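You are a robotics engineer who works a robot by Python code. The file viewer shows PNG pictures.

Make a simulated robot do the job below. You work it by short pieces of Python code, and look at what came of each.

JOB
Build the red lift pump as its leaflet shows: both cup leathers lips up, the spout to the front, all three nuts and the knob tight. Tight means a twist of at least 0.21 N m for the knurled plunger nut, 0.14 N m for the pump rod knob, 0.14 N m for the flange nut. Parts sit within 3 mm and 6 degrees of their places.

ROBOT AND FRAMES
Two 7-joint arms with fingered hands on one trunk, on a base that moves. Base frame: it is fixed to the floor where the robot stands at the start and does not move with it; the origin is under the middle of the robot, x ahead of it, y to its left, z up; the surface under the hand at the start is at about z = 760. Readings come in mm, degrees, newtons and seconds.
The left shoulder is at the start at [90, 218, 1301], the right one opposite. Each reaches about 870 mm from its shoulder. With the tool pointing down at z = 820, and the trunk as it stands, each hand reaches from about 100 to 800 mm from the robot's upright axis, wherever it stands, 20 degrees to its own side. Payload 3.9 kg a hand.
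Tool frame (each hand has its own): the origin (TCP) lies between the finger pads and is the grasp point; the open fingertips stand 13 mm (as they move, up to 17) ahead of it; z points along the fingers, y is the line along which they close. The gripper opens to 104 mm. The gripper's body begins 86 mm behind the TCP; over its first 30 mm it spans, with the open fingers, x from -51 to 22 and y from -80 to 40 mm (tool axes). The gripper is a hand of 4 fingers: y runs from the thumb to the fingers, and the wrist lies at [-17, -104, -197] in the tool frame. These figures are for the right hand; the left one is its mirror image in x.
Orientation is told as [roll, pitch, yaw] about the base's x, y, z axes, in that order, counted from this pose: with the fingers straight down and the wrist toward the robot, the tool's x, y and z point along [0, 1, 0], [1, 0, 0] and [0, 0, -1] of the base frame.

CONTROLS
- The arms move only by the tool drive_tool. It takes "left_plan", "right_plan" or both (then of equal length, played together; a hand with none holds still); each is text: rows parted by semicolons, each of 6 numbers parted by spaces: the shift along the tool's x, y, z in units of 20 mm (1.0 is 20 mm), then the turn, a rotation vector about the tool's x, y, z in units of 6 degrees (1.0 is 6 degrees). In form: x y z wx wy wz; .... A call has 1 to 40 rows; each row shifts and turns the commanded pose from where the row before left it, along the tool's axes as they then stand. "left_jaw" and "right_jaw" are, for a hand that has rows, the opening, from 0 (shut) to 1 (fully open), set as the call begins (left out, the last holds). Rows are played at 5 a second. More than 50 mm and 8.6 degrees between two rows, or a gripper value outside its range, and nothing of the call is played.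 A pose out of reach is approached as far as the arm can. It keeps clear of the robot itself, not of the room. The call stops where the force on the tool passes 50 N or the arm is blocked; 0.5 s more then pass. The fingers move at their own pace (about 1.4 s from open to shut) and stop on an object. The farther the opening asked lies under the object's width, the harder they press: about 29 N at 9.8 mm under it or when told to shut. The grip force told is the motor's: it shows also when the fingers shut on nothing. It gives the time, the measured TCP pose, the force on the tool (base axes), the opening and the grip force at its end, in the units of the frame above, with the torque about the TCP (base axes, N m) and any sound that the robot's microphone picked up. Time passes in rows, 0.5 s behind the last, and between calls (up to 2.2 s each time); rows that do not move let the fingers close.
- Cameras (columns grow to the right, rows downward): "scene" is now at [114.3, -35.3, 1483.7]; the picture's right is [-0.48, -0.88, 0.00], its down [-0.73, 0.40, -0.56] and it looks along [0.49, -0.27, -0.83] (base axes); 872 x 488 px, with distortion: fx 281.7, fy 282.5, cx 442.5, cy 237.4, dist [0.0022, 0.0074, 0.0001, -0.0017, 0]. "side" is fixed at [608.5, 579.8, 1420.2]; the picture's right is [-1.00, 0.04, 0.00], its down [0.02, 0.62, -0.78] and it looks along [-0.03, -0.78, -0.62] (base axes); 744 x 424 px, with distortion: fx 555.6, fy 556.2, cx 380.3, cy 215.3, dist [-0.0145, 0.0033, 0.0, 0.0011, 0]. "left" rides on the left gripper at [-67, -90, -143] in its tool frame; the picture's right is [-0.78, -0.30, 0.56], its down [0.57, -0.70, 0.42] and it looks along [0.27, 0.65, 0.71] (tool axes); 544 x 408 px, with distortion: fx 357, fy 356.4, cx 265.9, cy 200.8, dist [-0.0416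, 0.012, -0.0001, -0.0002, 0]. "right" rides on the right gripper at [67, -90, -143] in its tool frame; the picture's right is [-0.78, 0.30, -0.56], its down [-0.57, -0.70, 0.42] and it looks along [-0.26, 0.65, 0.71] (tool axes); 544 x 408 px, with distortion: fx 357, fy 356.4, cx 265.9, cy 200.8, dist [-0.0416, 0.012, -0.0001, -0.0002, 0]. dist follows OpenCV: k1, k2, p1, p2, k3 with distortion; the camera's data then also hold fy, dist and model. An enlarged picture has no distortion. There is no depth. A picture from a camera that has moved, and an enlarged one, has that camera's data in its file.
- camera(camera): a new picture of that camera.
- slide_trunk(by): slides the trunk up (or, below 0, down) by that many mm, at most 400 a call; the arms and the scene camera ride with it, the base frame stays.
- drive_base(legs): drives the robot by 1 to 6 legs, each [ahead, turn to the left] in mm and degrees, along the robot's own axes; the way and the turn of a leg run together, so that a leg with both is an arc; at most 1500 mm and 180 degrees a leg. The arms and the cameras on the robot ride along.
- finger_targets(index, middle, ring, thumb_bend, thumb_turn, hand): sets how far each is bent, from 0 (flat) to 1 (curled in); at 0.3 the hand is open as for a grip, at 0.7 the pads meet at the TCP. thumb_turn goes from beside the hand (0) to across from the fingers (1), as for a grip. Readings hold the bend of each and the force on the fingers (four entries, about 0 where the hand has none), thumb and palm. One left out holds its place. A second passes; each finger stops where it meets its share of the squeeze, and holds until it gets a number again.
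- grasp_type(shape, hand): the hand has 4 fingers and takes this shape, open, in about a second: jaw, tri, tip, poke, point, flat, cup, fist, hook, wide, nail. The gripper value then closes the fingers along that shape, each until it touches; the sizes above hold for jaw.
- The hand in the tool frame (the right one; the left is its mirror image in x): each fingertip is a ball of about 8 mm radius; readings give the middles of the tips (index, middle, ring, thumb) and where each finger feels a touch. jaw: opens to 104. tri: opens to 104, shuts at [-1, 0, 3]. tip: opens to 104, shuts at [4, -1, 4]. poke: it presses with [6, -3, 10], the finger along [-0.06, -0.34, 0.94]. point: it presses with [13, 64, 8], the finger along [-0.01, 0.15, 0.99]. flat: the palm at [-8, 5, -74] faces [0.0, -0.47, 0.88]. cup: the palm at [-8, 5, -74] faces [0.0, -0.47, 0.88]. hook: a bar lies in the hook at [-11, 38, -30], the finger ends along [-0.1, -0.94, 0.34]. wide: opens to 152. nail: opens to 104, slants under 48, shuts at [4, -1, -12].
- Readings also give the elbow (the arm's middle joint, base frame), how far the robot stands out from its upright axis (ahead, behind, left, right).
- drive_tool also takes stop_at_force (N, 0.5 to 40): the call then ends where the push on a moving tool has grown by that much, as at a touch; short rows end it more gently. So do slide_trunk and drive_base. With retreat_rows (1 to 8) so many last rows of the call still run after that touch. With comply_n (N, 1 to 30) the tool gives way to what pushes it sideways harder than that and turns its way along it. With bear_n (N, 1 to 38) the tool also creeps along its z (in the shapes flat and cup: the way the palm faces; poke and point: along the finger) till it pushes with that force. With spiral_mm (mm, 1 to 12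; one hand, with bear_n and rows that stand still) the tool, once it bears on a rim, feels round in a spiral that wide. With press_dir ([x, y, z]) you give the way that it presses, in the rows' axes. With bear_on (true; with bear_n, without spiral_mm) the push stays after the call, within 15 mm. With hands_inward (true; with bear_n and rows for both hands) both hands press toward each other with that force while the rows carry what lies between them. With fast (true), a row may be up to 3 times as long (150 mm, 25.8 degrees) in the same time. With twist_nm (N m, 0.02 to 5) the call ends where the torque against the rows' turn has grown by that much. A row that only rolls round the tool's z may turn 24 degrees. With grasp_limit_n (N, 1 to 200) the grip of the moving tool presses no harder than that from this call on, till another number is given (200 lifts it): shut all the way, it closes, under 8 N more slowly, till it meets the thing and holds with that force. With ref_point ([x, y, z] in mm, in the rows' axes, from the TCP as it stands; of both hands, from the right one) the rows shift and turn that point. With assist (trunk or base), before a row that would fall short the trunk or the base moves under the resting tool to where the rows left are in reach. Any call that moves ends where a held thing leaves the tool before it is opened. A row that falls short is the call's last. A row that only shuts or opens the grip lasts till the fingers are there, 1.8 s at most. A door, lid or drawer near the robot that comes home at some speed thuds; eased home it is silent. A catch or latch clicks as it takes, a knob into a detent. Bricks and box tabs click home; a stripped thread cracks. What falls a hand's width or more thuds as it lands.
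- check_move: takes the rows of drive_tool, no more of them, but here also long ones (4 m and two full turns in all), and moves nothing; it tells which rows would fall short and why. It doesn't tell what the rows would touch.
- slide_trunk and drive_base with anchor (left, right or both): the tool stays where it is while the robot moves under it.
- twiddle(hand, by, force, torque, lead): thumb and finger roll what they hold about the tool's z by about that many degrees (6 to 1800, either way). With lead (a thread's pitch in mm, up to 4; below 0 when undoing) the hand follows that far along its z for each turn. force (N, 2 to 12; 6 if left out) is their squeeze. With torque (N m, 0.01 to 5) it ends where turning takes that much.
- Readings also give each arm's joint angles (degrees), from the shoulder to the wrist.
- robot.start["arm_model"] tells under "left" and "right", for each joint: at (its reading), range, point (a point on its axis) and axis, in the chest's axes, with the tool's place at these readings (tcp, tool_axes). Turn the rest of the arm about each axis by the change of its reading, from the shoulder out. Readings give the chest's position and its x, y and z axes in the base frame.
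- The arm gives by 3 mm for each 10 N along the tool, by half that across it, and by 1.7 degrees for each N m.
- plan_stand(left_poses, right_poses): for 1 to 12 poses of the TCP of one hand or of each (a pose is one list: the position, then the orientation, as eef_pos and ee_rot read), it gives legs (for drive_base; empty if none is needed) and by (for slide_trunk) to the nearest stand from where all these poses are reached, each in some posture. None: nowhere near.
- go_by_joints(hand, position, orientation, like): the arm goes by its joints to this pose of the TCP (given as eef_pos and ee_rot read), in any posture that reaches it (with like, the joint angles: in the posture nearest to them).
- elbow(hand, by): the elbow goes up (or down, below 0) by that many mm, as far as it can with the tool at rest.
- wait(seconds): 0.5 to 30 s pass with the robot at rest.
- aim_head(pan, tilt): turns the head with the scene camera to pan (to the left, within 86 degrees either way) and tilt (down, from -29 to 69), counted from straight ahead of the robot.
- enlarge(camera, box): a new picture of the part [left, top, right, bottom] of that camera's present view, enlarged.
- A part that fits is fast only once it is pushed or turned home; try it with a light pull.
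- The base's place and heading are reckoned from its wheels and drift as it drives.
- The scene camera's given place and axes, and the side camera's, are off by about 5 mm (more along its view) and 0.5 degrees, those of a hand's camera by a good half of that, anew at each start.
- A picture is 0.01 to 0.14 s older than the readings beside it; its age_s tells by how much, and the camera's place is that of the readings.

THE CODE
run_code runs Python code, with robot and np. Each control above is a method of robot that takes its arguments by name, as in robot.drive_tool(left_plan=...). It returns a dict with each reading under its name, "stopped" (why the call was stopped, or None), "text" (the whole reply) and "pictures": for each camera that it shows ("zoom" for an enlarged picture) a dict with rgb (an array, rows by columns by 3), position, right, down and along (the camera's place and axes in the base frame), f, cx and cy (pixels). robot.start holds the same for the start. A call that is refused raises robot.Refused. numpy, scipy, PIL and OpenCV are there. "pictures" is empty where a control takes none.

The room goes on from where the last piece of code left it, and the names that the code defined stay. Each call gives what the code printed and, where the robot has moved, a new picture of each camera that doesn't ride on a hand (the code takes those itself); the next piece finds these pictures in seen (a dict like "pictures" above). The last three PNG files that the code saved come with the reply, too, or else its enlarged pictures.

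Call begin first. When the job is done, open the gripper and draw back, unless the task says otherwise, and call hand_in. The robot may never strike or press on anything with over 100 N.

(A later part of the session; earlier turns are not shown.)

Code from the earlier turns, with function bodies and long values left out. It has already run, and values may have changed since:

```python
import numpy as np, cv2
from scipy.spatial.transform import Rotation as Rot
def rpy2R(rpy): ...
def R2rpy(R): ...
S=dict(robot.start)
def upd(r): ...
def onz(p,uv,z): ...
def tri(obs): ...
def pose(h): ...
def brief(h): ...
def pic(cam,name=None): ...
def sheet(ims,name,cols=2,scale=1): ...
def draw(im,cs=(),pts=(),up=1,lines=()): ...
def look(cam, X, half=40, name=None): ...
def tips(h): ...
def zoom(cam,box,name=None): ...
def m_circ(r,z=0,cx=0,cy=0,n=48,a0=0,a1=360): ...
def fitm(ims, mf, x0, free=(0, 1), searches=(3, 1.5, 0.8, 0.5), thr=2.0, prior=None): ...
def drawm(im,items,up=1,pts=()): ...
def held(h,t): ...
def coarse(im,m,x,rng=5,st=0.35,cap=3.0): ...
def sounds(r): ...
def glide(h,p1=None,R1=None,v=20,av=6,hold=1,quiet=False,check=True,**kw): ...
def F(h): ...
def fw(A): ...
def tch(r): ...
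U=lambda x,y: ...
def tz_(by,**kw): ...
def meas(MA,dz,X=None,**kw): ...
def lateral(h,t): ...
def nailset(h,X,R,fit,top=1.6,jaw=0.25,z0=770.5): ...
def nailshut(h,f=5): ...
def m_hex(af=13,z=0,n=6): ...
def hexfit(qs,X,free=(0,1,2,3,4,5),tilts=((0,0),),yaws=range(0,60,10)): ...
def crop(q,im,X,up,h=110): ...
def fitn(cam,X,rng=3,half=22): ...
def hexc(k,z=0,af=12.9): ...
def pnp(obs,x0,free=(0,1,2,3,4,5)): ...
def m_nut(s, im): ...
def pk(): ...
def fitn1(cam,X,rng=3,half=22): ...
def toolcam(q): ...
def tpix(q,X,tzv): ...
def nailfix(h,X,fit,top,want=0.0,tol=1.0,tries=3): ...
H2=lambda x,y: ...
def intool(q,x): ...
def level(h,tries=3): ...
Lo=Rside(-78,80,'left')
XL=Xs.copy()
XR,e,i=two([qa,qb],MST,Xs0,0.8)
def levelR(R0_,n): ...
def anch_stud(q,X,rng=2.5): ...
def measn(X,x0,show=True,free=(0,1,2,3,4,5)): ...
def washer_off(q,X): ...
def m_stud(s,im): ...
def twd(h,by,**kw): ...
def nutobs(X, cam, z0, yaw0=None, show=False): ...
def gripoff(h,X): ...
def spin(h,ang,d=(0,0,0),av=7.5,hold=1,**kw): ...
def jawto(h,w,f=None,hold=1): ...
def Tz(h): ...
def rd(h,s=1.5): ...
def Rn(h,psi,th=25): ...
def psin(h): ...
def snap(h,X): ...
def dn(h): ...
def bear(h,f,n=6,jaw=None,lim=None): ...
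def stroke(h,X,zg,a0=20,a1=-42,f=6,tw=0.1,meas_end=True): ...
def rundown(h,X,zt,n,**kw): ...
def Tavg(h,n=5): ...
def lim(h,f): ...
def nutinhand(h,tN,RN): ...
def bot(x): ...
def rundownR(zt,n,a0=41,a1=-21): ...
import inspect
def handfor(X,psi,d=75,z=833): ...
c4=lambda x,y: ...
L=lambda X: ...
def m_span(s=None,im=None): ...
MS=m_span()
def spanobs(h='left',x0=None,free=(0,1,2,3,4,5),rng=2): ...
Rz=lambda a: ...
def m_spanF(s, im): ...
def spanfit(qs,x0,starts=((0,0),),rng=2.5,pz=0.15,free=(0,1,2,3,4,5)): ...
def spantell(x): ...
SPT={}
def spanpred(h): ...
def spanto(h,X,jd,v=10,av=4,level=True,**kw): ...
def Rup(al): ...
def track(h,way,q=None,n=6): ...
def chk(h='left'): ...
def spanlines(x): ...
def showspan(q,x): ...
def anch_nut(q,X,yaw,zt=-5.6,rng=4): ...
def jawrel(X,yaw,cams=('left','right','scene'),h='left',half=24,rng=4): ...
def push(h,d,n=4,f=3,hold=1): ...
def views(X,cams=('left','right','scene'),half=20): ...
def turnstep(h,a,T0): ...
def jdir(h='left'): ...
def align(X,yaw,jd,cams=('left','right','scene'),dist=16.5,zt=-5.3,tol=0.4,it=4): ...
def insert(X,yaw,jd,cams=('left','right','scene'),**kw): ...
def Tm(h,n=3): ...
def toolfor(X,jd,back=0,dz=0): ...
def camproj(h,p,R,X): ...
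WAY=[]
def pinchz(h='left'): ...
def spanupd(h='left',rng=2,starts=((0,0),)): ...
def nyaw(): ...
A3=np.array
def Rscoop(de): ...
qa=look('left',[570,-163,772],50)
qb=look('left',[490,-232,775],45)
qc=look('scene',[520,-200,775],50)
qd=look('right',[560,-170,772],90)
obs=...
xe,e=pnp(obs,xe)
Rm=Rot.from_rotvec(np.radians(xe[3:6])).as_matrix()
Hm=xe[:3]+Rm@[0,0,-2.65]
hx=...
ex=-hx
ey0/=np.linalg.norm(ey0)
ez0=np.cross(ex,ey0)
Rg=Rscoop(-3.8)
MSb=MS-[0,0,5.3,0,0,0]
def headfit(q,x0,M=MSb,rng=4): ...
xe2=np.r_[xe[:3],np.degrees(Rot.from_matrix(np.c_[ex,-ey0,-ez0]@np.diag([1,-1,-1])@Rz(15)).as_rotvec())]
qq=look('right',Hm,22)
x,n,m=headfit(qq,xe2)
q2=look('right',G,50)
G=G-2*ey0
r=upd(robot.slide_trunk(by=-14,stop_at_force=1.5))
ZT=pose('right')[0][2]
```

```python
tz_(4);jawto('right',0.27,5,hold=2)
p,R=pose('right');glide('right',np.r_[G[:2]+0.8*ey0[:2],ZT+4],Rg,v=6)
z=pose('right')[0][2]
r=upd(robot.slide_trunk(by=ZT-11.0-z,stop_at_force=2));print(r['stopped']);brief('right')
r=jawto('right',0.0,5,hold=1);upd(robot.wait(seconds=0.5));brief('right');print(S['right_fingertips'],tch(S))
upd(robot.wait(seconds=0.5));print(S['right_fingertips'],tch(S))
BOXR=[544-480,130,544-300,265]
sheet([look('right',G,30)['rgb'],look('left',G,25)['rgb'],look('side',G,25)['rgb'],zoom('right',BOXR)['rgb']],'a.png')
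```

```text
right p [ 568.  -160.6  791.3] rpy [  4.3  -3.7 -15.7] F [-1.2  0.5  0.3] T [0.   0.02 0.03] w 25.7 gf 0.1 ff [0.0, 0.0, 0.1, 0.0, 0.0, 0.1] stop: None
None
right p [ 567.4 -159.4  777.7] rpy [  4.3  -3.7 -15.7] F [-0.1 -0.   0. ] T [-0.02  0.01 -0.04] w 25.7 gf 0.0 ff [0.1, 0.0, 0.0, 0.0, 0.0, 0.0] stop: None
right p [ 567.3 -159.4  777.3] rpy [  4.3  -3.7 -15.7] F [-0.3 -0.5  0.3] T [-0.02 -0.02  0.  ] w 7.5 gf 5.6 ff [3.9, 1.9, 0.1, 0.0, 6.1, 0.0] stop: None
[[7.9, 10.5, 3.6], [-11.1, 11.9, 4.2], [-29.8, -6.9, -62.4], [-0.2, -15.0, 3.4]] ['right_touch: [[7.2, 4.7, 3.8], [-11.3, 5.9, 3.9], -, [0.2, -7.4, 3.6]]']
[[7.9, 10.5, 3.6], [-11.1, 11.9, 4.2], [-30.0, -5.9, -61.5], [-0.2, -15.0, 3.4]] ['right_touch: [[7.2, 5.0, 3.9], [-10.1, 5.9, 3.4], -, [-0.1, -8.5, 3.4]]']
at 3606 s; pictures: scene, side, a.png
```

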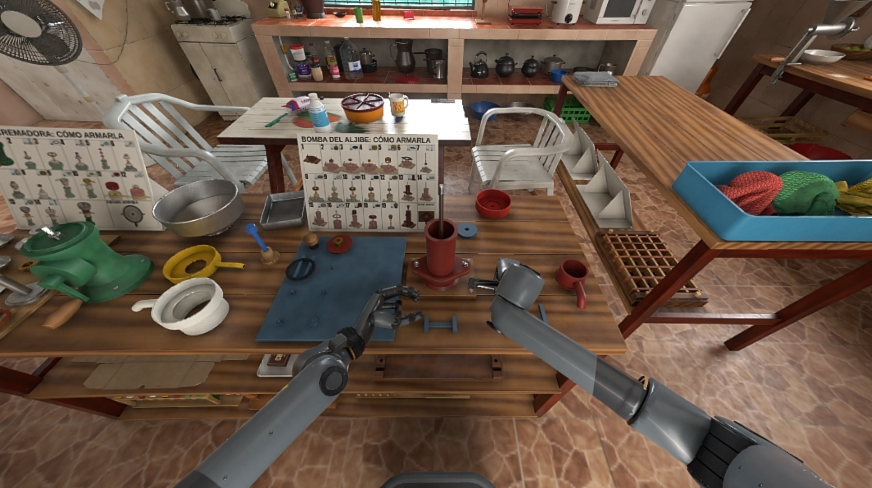

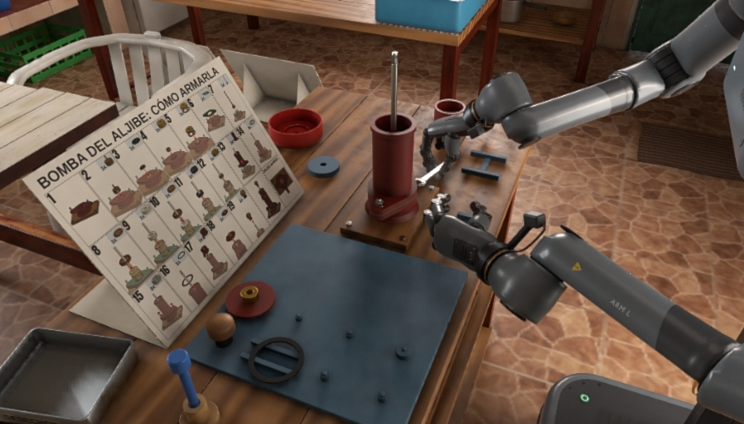

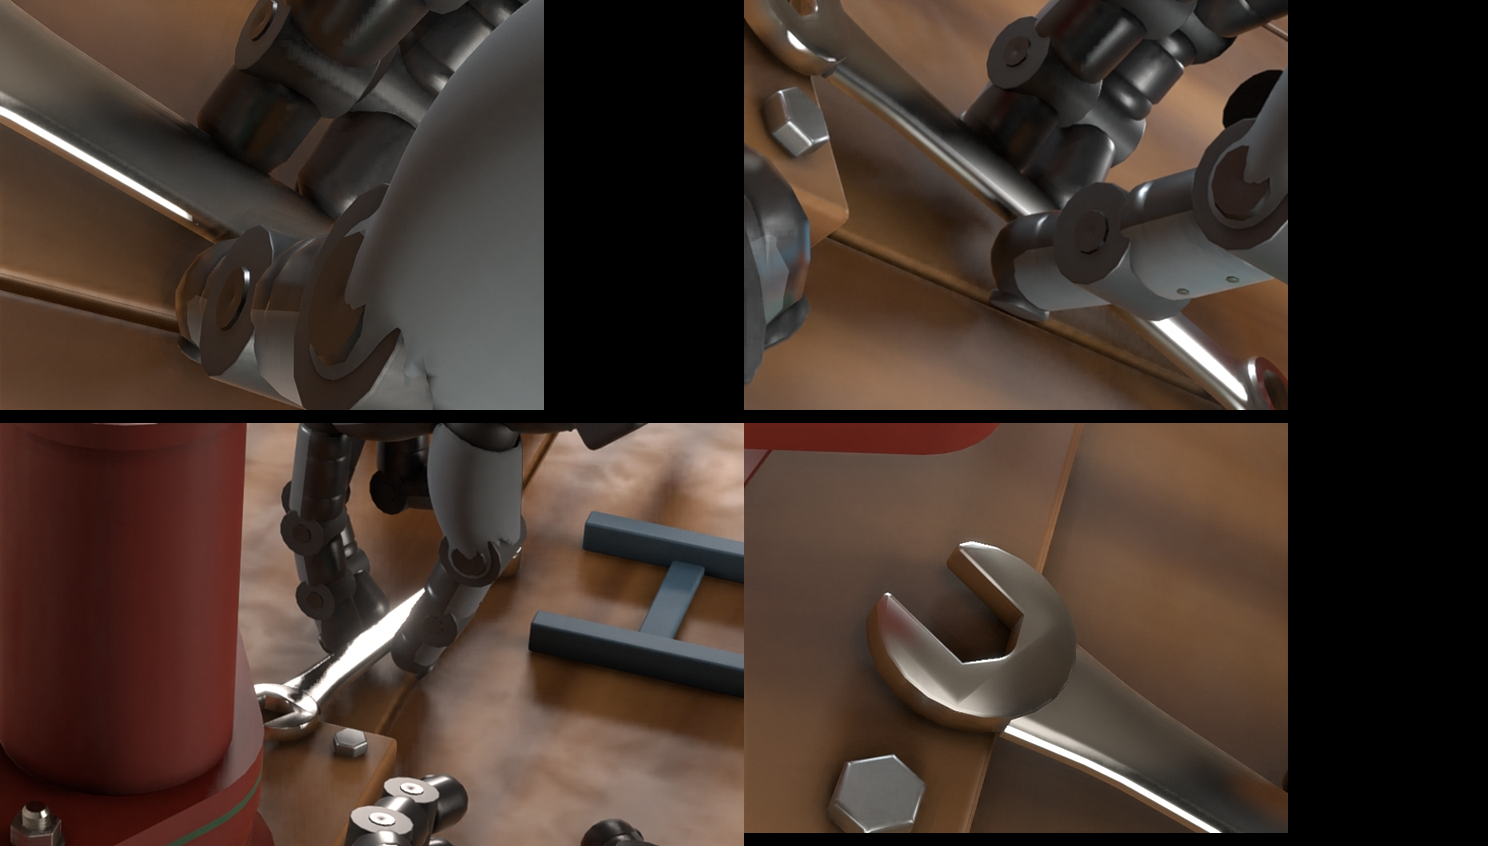

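```python
Rl=Rot.from_euler('y',3.8,degrees=True).as_matrix()@rpy2R([0,0,0]);print(R2rpy(Rl),Rl[:,1])
if Rl[2,1]<0: Rl=Rot.from_euler('y',-3.8,degrees=True).as_matrix()@rpy2R([0,0,0])
print(R2rpy(Rl))
p,R=pose('right')
glide('right',p+[0,0,9],Rz(-15.5)@Rl,v=5,hold=0);print(tch(S))
glide('right',[507,-229,786],Rl,v=14,av=3,hold=0);print(tch(S))
r=upd(robot.slide_trunk(by=-8,stop_at_force=1.2));print(r['stopped']);brief('right');print(tch(S))
sheet([look('left',[507,-229,776],25)['rgb'],look('side',[507,-229,776],25)['rgb'],zoom('right',BOXR)['rgb']],'a.png')
```

```text
[0.  3.8 0. ] [ 1.    0.   -0.07]
[ 0.  -3.8  0. ]
right p [ 568.2 -159.3  785.4] rpy [  0.   -3.9 -15.4] F [0.2 0.1 0. ] T [-0.02  0.05  0.01] w 7.5 gf 4.6 ff [4.0, 2.0, 0.0, 0.0, 5.9, 0.0] stop: None
['right_touch: [[6.9, 4.2, 3.5], [-10.7, 5.9, 4.2], -, [-0.3, -8.5, 3.3]]']
right p [ 507.2 -230.4  786.3] rpy [ 0.1 -3.8 -0.2] F [-0.2  0.9 -0.9] T [0.01 0.01 0.  ] w 6.5 gf 4.9 ff [3.5, 1.7, 0.0, 0.0, 5.3, 0.0] stop: None
['right_touch: [[7.9, 5.1, 4.3], [-11.5, 4.4, 4.4], -, [-0.7, -8.7, 3.4]]']
the force on the tool changed by as much as was asked; the commanded pose is now the measured one
right p [ 507.5 -230.4  778. ] rpy [ 0.1 -3.8 -0.2] F [-0.6 -0.7  0.3] T [ 0.01 -0.01 -0.01] w 6.5 gf 5.0 ff [3.6, 1.8, 0.0, 0.1, 5.2, 0.1] stop: the force on the tool changed by as much as was asked; the commanded pose is now the measured one
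['right_touch: [[7.8, 5.1, 3.8], [-11.6, 4.4, 4.1], -, [-0.1, -7.5, 3.6]]']
at 3611 s; pictures: scene, side, a.png
```

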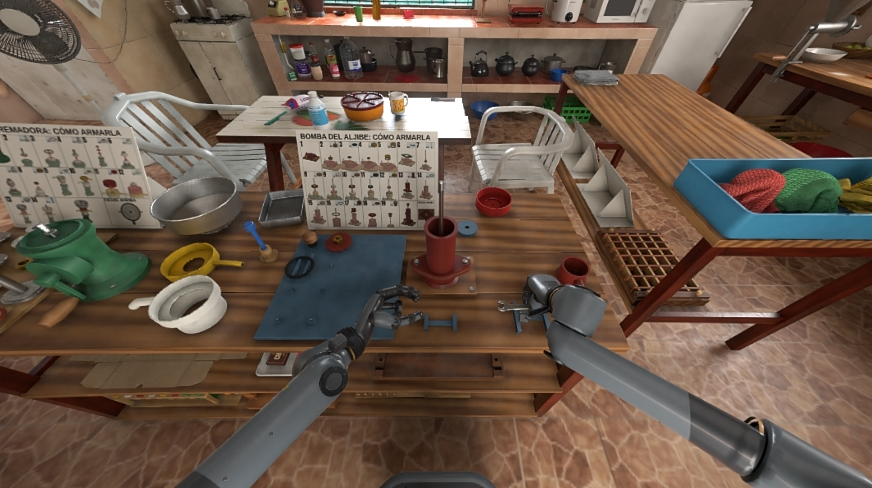

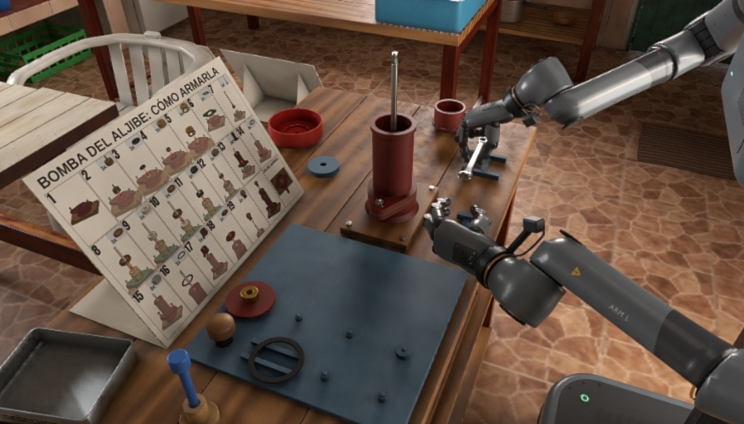

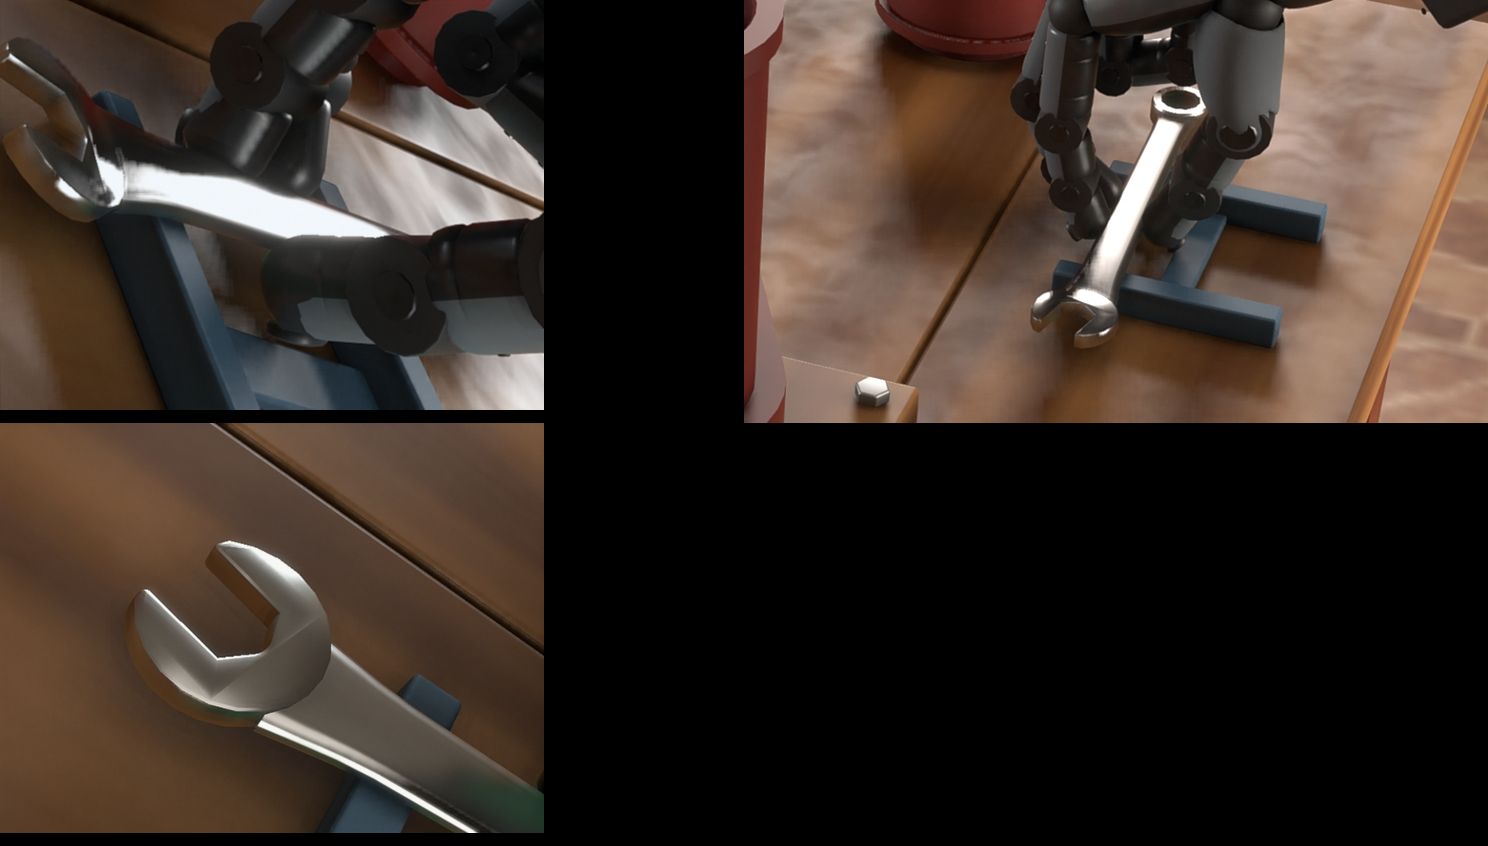

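```python
HA=195
for f in (m_spanF,spanfit,spantell,pinchz):
    exec(inspect.getsource(f).replace('fw(165)','fw(HA)').replace('fw(255)','fw(HA+90)').replace('an-165','an-HA')) if f.__name__!='x' else None
def spanupd(h='left',rng=2,starts=((0,0),)):
    xp=spanpred(h);qq=look(h,xp[:3],22);xp[:3]=qq['tcp']+qq['R']@SPT[h][0]
    x,n,m=spanfit([qq],xp,rng=rng,pz=0.08,starts=starts);t=intool(qq,x)
    print('  in tool',t[0].round(1),n,m,end='');spantell(x)
    if n>80: SPT[h]=t
    return drawm(qq,[(m_spanF,x)])
p,R=pose('right');SPT['right']=(A3([70,0,1.2]),R.T@Rz(75))
im=spanupd('right',rng=8,starts=((0,0),(0,4),(0,-4)));pinchz('right')
qs=look('scene',[602,-367,800],30);ql=look('left',[602,-367,800],40)
cs=m_circ(36,0,n=40)
sheet([im,drawm(qs,[(cs,[602.3,-367.5,814])]),drawm(ql,[(cs,[602.3,-367.5,814])]),drawm(look('side',[602,-367,800],30),[(cs,[602.3,-367.5,814])])],'a.png')
```

```text
in tool [71.9 -3.1 -1.5] 107 0.07  head [ 504.4 -158.8  779.6] jaw dir 75.7 ring end up -1.4 roll -0.3
  handle middle at the pinch [ 0.  -2.2  2.8] axis [-1.    0.01  0.02] normal [-0.02  0.07 -1.  ]
at 3611 s; pictures: a.png
```

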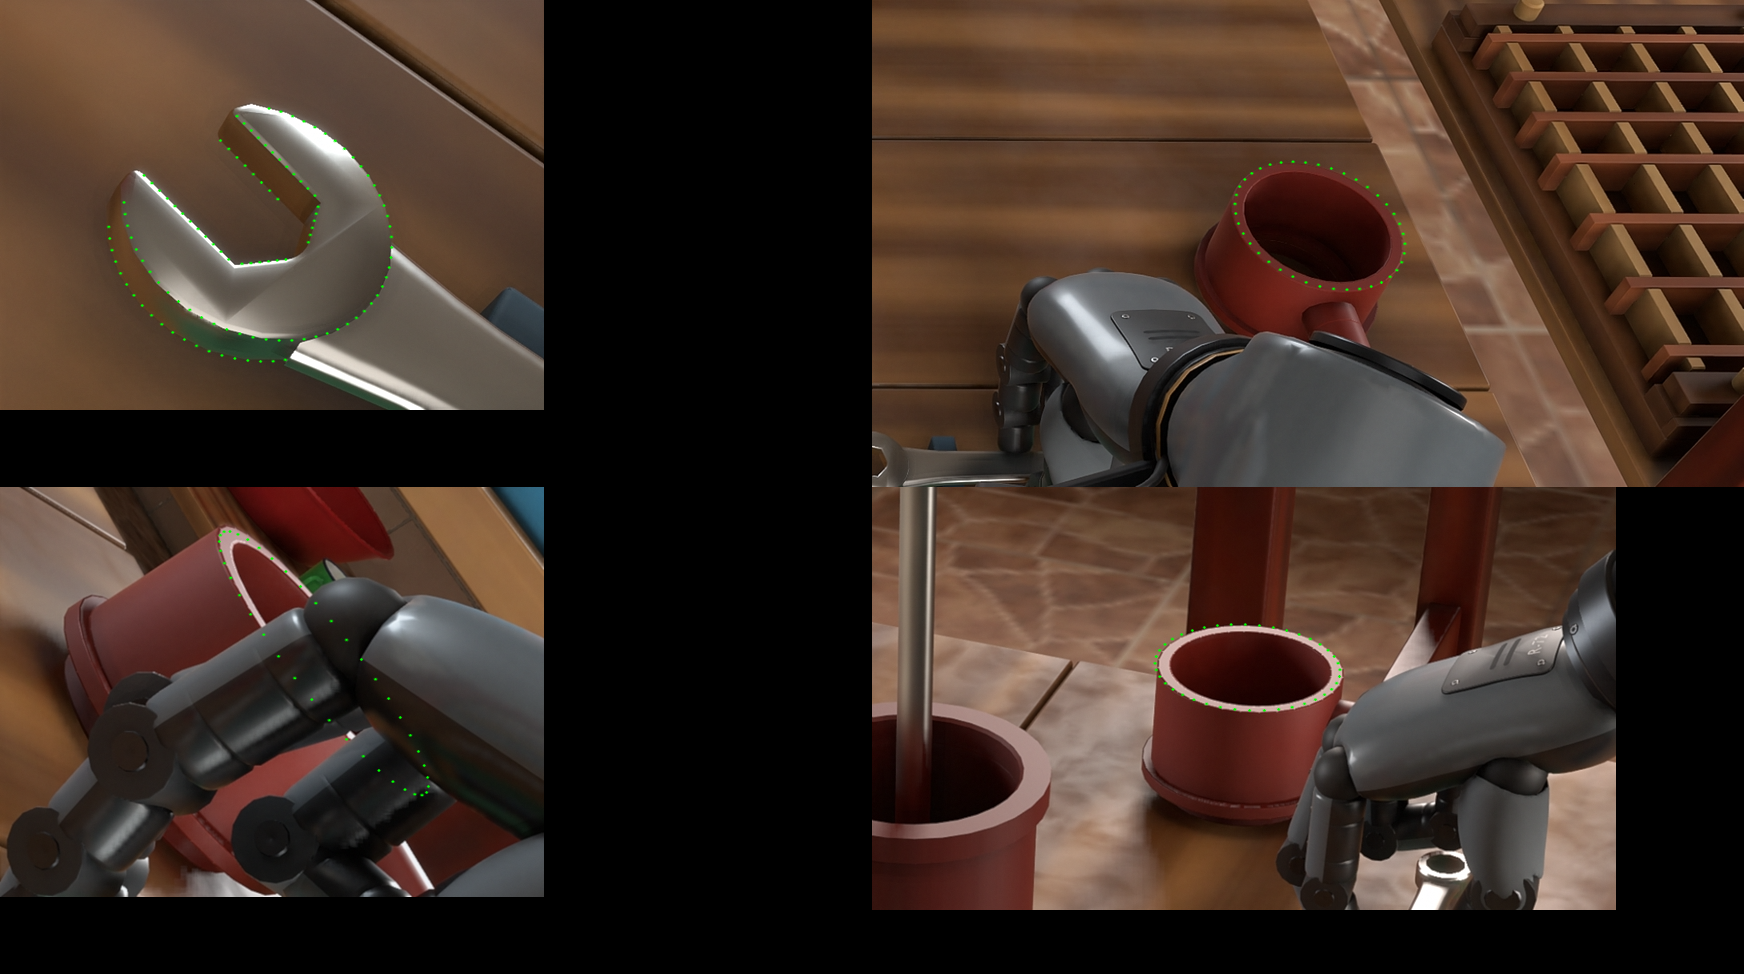

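```python
import inspect
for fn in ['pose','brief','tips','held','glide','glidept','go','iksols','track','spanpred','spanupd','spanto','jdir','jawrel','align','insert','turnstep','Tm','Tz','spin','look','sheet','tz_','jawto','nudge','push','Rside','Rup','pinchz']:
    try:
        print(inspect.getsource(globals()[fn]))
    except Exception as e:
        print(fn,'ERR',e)
brief('right'); brief('left')
```

```text
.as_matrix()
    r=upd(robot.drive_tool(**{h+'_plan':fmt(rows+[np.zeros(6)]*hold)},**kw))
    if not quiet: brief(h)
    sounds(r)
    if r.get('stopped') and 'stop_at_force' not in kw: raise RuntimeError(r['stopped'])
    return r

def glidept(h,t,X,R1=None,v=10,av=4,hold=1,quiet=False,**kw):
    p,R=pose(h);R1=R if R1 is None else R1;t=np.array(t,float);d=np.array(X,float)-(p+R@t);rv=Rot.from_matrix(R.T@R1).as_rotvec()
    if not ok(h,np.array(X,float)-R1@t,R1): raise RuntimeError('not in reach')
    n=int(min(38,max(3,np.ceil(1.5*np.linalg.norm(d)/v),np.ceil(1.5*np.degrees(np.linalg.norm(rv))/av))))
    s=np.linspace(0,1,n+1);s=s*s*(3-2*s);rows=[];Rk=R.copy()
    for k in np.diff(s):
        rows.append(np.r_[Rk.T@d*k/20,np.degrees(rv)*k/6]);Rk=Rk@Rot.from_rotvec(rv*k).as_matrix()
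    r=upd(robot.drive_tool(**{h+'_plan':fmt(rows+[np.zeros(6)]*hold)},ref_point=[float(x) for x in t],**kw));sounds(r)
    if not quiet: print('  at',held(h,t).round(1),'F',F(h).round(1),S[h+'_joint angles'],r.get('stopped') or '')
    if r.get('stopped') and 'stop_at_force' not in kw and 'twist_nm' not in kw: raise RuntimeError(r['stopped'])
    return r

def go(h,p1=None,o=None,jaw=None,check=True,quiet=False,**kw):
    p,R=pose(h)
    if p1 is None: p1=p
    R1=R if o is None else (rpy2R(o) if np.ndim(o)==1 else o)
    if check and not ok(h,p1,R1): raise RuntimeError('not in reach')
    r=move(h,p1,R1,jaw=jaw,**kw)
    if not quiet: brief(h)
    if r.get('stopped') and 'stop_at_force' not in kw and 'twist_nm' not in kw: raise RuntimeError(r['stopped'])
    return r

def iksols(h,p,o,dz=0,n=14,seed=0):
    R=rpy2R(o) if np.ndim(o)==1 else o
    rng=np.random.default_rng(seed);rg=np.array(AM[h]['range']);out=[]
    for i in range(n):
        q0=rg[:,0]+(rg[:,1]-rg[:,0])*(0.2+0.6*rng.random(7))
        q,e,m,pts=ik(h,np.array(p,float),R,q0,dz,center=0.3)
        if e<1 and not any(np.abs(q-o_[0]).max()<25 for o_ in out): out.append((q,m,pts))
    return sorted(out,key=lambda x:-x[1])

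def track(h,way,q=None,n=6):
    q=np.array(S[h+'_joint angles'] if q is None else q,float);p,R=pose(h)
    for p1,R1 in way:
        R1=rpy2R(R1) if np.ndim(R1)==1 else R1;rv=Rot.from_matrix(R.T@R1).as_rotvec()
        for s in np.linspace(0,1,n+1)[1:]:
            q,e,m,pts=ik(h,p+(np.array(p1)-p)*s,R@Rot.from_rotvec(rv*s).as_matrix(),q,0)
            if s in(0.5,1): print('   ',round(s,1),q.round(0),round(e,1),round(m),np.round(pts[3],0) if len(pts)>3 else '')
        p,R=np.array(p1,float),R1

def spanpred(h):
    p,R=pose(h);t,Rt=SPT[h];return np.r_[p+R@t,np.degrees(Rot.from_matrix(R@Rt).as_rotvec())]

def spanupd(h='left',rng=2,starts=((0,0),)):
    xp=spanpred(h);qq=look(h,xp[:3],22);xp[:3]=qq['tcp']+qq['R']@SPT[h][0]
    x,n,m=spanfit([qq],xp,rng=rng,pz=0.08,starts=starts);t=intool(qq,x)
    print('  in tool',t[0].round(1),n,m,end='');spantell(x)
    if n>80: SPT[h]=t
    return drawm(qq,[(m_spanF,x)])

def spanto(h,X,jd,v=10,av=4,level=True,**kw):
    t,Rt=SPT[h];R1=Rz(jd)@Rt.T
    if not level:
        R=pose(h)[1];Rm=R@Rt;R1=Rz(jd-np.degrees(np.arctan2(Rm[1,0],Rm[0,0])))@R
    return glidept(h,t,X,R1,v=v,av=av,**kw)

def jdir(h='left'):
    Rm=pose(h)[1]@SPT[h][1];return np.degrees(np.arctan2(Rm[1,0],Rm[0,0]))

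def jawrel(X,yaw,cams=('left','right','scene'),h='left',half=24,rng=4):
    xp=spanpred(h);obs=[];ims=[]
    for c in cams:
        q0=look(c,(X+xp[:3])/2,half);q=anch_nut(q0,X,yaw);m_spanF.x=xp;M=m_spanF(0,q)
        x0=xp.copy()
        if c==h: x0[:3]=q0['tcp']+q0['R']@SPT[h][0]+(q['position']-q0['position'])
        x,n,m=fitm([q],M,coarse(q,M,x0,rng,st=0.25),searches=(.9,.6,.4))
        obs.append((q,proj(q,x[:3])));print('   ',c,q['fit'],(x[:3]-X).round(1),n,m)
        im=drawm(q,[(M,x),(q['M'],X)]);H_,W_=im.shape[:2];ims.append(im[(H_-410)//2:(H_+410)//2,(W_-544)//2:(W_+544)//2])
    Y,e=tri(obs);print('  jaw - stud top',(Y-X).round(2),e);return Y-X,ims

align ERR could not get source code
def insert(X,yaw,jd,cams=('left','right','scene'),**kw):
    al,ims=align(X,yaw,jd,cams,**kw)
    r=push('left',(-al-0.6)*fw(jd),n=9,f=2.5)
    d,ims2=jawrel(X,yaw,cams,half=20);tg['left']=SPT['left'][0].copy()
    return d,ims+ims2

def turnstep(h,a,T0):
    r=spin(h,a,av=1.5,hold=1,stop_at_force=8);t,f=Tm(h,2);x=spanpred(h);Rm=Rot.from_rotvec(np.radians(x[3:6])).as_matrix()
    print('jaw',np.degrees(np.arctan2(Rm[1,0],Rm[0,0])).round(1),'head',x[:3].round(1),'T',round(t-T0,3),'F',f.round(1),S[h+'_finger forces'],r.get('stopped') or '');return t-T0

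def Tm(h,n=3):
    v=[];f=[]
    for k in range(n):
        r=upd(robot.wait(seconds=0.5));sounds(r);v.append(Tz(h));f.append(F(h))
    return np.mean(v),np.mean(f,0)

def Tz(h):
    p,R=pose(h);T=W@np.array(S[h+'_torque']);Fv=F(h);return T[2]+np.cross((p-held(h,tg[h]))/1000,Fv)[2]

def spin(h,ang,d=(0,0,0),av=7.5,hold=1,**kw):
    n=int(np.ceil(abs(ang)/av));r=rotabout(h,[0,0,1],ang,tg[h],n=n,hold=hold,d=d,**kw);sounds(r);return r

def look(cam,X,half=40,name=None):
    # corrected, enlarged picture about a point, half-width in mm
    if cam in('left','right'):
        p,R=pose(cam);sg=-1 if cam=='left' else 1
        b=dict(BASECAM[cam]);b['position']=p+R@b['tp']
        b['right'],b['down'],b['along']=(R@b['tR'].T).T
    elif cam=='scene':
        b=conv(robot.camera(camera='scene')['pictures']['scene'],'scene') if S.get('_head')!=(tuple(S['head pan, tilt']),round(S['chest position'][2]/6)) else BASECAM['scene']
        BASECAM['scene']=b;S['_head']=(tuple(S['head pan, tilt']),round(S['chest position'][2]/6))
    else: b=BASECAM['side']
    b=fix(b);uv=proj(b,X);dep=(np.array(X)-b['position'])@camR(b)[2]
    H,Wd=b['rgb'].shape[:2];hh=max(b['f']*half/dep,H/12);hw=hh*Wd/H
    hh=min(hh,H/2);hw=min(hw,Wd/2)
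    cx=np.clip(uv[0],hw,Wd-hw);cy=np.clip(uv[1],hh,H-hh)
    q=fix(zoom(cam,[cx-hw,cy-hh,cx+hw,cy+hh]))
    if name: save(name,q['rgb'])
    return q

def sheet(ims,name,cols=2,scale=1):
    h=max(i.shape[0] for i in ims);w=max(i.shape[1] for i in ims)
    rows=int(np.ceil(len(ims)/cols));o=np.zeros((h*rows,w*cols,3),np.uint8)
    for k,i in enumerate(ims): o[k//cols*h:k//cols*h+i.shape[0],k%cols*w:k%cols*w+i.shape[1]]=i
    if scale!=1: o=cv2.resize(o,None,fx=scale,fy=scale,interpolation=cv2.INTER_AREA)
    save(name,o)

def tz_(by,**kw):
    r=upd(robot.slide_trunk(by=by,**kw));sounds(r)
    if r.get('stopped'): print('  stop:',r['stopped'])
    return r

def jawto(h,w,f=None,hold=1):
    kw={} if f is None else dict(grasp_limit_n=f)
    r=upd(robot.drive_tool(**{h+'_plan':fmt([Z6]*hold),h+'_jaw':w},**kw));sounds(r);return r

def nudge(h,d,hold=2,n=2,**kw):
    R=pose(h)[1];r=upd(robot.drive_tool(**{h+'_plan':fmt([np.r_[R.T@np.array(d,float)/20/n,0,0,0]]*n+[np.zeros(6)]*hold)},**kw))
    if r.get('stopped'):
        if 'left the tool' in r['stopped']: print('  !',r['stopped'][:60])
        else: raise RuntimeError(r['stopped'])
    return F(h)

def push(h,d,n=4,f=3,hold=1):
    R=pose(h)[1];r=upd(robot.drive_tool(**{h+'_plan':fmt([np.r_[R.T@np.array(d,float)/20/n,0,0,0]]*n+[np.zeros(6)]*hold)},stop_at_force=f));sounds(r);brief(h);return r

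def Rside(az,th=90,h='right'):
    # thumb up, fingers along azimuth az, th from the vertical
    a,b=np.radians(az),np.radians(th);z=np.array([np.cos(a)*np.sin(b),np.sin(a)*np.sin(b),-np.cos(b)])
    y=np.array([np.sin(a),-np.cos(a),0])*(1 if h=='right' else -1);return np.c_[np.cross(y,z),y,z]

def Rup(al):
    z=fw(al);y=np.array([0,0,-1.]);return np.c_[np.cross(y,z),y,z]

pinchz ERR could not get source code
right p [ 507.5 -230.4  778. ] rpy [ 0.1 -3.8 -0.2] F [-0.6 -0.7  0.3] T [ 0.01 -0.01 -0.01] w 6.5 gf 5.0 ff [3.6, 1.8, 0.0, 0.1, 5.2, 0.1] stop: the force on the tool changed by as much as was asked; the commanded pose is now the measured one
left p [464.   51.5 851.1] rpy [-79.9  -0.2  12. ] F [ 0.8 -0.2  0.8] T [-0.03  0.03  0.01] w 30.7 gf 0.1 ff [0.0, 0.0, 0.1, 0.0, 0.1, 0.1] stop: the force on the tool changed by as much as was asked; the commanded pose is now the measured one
at 3611 s; pictures: none, as the robot has not moved
```

```python
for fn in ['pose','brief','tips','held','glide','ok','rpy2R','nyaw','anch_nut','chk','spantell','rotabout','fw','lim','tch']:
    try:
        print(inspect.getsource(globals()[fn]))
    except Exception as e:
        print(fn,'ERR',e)
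a=pic('scene');b=pic('side');c=pic('right');d=pic('left')
sheet([a['rgb'],b['rgb'],c['rgb'],d['rgb']],'a.png',2)
print(SPT['right'],HA,WAY,XL,XR)
```

```text
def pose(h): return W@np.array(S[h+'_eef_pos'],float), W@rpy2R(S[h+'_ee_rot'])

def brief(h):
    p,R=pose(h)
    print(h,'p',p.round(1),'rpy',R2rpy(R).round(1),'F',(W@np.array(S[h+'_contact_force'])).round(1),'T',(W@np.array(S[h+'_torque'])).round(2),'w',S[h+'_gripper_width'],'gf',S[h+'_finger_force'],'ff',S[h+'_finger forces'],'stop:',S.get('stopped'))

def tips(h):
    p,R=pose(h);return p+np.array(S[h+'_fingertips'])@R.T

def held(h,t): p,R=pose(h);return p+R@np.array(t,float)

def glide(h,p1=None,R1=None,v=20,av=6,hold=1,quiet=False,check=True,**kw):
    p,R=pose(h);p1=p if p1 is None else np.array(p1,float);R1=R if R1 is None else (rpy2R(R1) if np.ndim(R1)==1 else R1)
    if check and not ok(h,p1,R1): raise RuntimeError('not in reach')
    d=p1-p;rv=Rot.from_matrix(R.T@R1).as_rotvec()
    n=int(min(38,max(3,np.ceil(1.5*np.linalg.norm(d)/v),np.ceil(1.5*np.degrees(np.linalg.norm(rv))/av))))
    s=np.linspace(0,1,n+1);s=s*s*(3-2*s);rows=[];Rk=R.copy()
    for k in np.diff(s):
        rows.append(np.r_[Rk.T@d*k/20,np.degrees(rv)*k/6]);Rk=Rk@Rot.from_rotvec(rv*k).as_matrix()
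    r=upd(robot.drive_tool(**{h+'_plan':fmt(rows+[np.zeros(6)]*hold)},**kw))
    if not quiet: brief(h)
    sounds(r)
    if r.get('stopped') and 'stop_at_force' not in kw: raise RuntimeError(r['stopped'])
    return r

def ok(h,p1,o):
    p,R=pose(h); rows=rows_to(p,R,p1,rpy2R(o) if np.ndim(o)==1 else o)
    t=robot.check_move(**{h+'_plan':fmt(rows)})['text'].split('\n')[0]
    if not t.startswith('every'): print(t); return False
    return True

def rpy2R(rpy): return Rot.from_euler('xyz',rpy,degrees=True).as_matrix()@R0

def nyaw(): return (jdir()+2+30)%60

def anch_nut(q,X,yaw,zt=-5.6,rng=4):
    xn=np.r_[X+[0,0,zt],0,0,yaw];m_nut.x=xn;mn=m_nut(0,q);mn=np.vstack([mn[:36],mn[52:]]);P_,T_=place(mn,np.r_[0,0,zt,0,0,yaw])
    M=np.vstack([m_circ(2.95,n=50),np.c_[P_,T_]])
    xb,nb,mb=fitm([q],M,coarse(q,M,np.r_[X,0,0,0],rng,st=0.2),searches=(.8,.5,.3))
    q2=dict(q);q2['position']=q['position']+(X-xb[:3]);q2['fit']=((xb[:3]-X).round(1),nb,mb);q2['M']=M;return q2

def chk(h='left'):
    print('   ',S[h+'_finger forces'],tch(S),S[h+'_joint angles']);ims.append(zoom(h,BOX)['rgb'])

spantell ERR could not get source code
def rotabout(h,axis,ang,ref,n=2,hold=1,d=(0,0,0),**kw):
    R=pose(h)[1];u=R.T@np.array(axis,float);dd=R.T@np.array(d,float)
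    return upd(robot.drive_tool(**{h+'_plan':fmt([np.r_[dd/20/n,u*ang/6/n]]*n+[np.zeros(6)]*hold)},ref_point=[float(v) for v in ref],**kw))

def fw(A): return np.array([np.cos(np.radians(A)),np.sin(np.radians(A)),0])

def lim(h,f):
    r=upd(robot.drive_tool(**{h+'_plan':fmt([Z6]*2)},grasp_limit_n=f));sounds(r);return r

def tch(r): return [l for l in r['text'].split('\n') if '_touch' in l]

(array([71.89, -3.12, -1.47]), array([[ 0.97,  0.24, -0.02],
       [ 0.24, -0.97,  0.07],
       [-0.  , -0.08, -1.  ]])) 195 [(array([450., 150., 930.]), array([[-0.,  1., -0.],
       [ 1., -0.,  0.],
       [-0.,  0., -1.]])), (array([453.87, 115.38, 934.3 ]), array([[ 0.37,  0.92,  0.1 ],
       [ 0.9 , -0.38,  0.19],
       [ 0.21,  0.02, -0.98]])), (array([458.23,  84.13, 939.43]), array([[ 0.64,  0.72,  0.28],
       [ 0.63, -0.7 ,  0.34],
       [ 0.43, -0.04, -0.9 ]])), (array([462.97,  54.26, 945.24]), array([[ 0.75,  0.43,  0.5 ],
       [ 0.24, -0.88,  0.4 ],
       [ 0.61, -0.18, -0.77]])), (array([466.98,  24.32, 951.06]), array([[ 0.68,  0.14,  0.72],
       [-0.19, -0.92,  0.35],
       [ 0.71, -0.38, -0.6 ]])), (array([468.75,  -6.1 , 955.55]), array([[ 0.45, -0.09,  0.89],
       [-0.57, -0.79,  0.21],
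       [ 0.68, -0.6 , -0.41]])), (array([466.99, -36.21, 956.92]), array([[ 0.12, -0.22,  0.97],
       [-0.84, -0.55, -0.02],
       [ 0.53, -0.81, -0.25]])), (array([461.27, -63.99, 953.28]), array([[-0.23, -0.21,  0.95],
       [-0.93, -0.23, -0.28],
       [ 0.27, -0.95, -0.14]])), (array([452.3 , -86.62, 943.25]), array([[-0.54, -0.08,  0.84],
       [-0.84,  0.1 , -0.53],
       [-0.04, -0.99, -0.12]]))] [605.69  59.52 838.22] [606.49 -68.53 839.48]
at 3611 s; pictures: a.png
```

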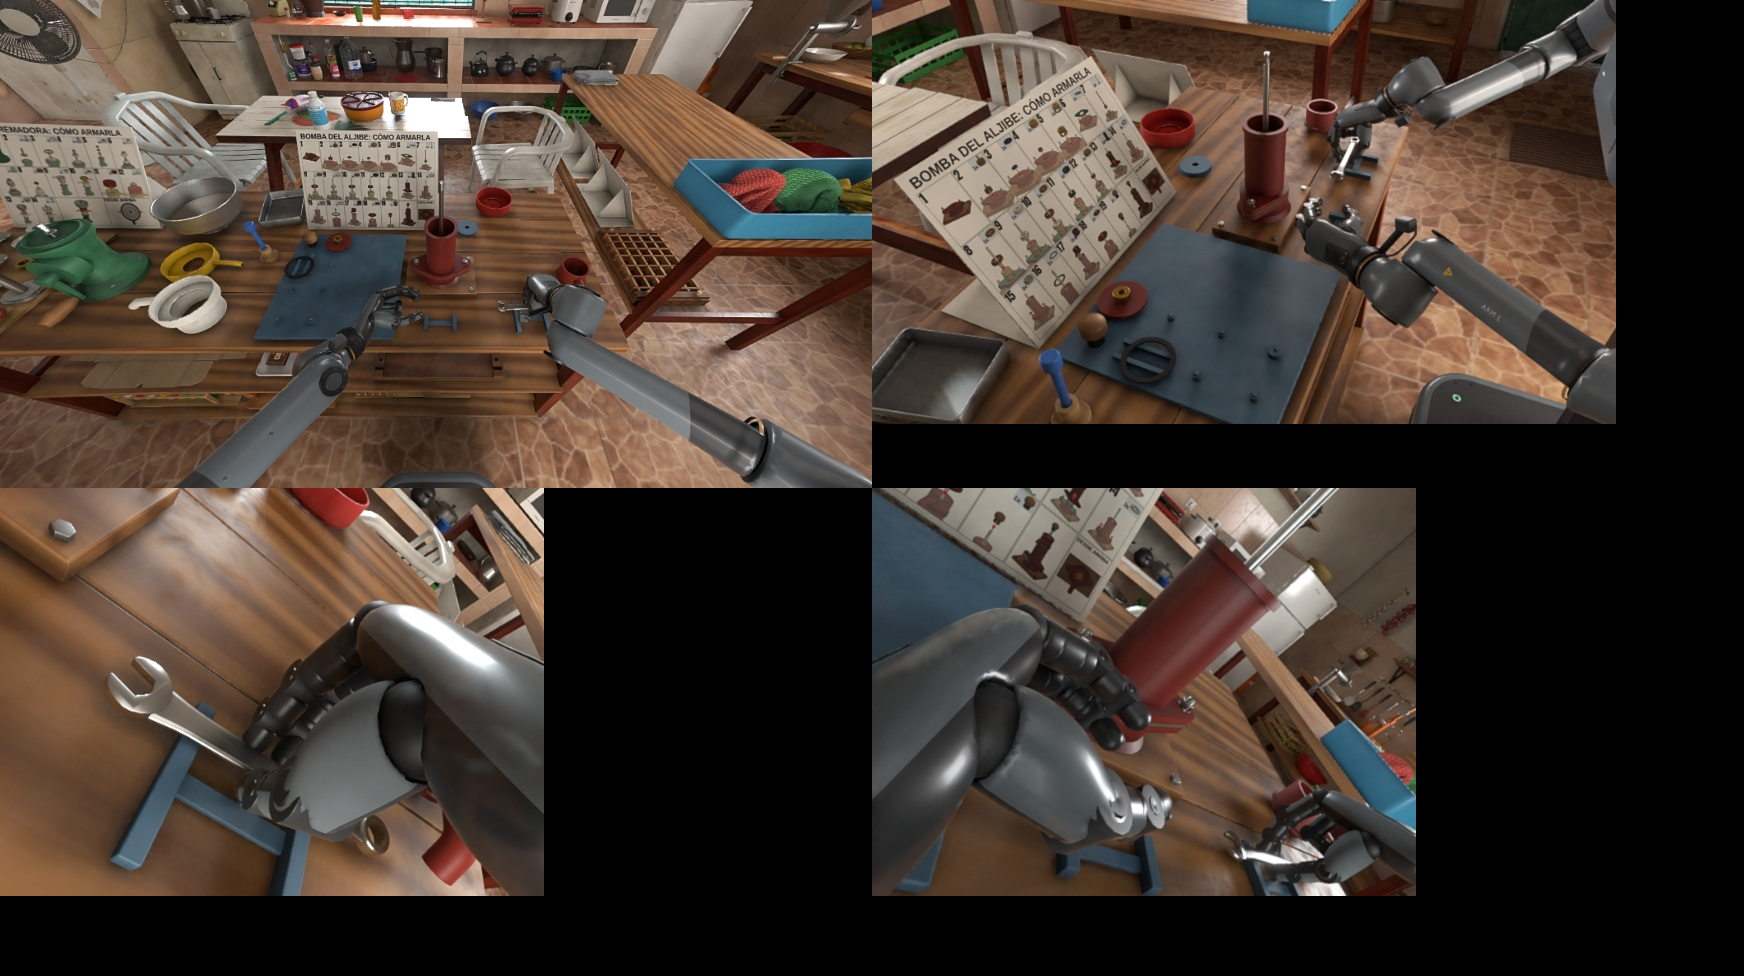

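```python
h='right'
ims=[]
print(tch(S));ims.append(spanupd('right'))
tz_(7);brief(h);print(tch(S));ims.append(spanupd('right'))
for k in range(3):
    r=upd(robot.wait(seconds=30));sounds(r);print(tch(r),S['right_finger forces'],S['right_fingertips']);ims.append(spanupd('right'))
ims.append(look('left',held(h,(0,0,0)),30)['rgb'])
sheet(ims,'a.png',3)
```

```text
['right_touch: [[7.8, 5.1, 3.8], [-11.6, 4.4, 4.1], -, [-0.1, -7.5, 3.6]]']
  in tool [71.9 -3.2 -1.6] 109 0.07  head [ 504.3 -158.7  779.7] jaw dir 75.4 ring end up -1.2 roll -0.4
right p [ 506.8 -230.7  786.4] rpy [ 0.1 -3.8 -0.2] F [-0.3 -0.3 -1.4] T [-0.01 -0.01 -0.04] w 6.5 gf 4.9 ff [3.5, 1.7, 0.0, 0.1, 5.3, 0.0] stop: None
['right_touch: [[7.3, 4.7, 4.5], [-10.7, 4.8, 3.8], -, [-0.1, -8.5, 4.4]]']
  in tool [71.9 -3.2 -0.6] 105 0.07  head [ 504.9 -158.2  786.3] jaw dir 75.4 ring end up -0.7 roll -0.2
['right_touch: [[8.2, 4.6, 3.5], [-11.2, 6.1, 4.1], -, [0.5, -9.0, 3.0]]'] [4.3, 1.9, 0.1, 0.0, 6.2, 0.0] [[7.9, 10.6, 5.5], [-11.1, 11.9, 4.2], [-30.0, -4.2, -62.8], [-0.4, -14.3, 3.3]]
  in tool [71.9 -3.5 -0.9] 107 0.06  head [ 504.7 -158.4  786.7] jaw dir 76.0 ring end up -0.8 roll -1.2
['right_touch: [[7.3, 3.9, 3.9], [-11.1, 6.8, 4.1], -, [0.4, -9.3, 3.5]]'] [3.8, 1.6, 0.1, 0.0, 5.4, 0.0] [[8.5, 11.1, 4.8], [-11.1, 11.9, 4.2], [-30.0, -4.2, -62.8], [-0.6, -14.7, 3.1]]
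  in tool [71.7 -5.5 -1.4] 103 0.06  head [ 502.7 -158.6  787. ] jaw dir 77.4 ring end up -1.3 roll 0.2
['right_touch: [[7.5, 5.0, 4.2], [-10.7, 6.8, 2.2], -, [0.6, -8.4, 1.9]]'] [3.6, 1.9, 0.0, 0.0, 5.7, 0.0] [[8.0, 10.4, 4.3], [-11.1, 11.6, 2.0], [-30.0, -4.2, -62.8], [-0.6, -14.7, 3.1]]
  in tool [71.7 -5.4  0.5] 104 0.06  head [ 502.9 -158.6  785.2] jaw dir 77.2 ring end up 0.5 roll 0.4
at 3701 s; pictures: scene, side, a.png
```

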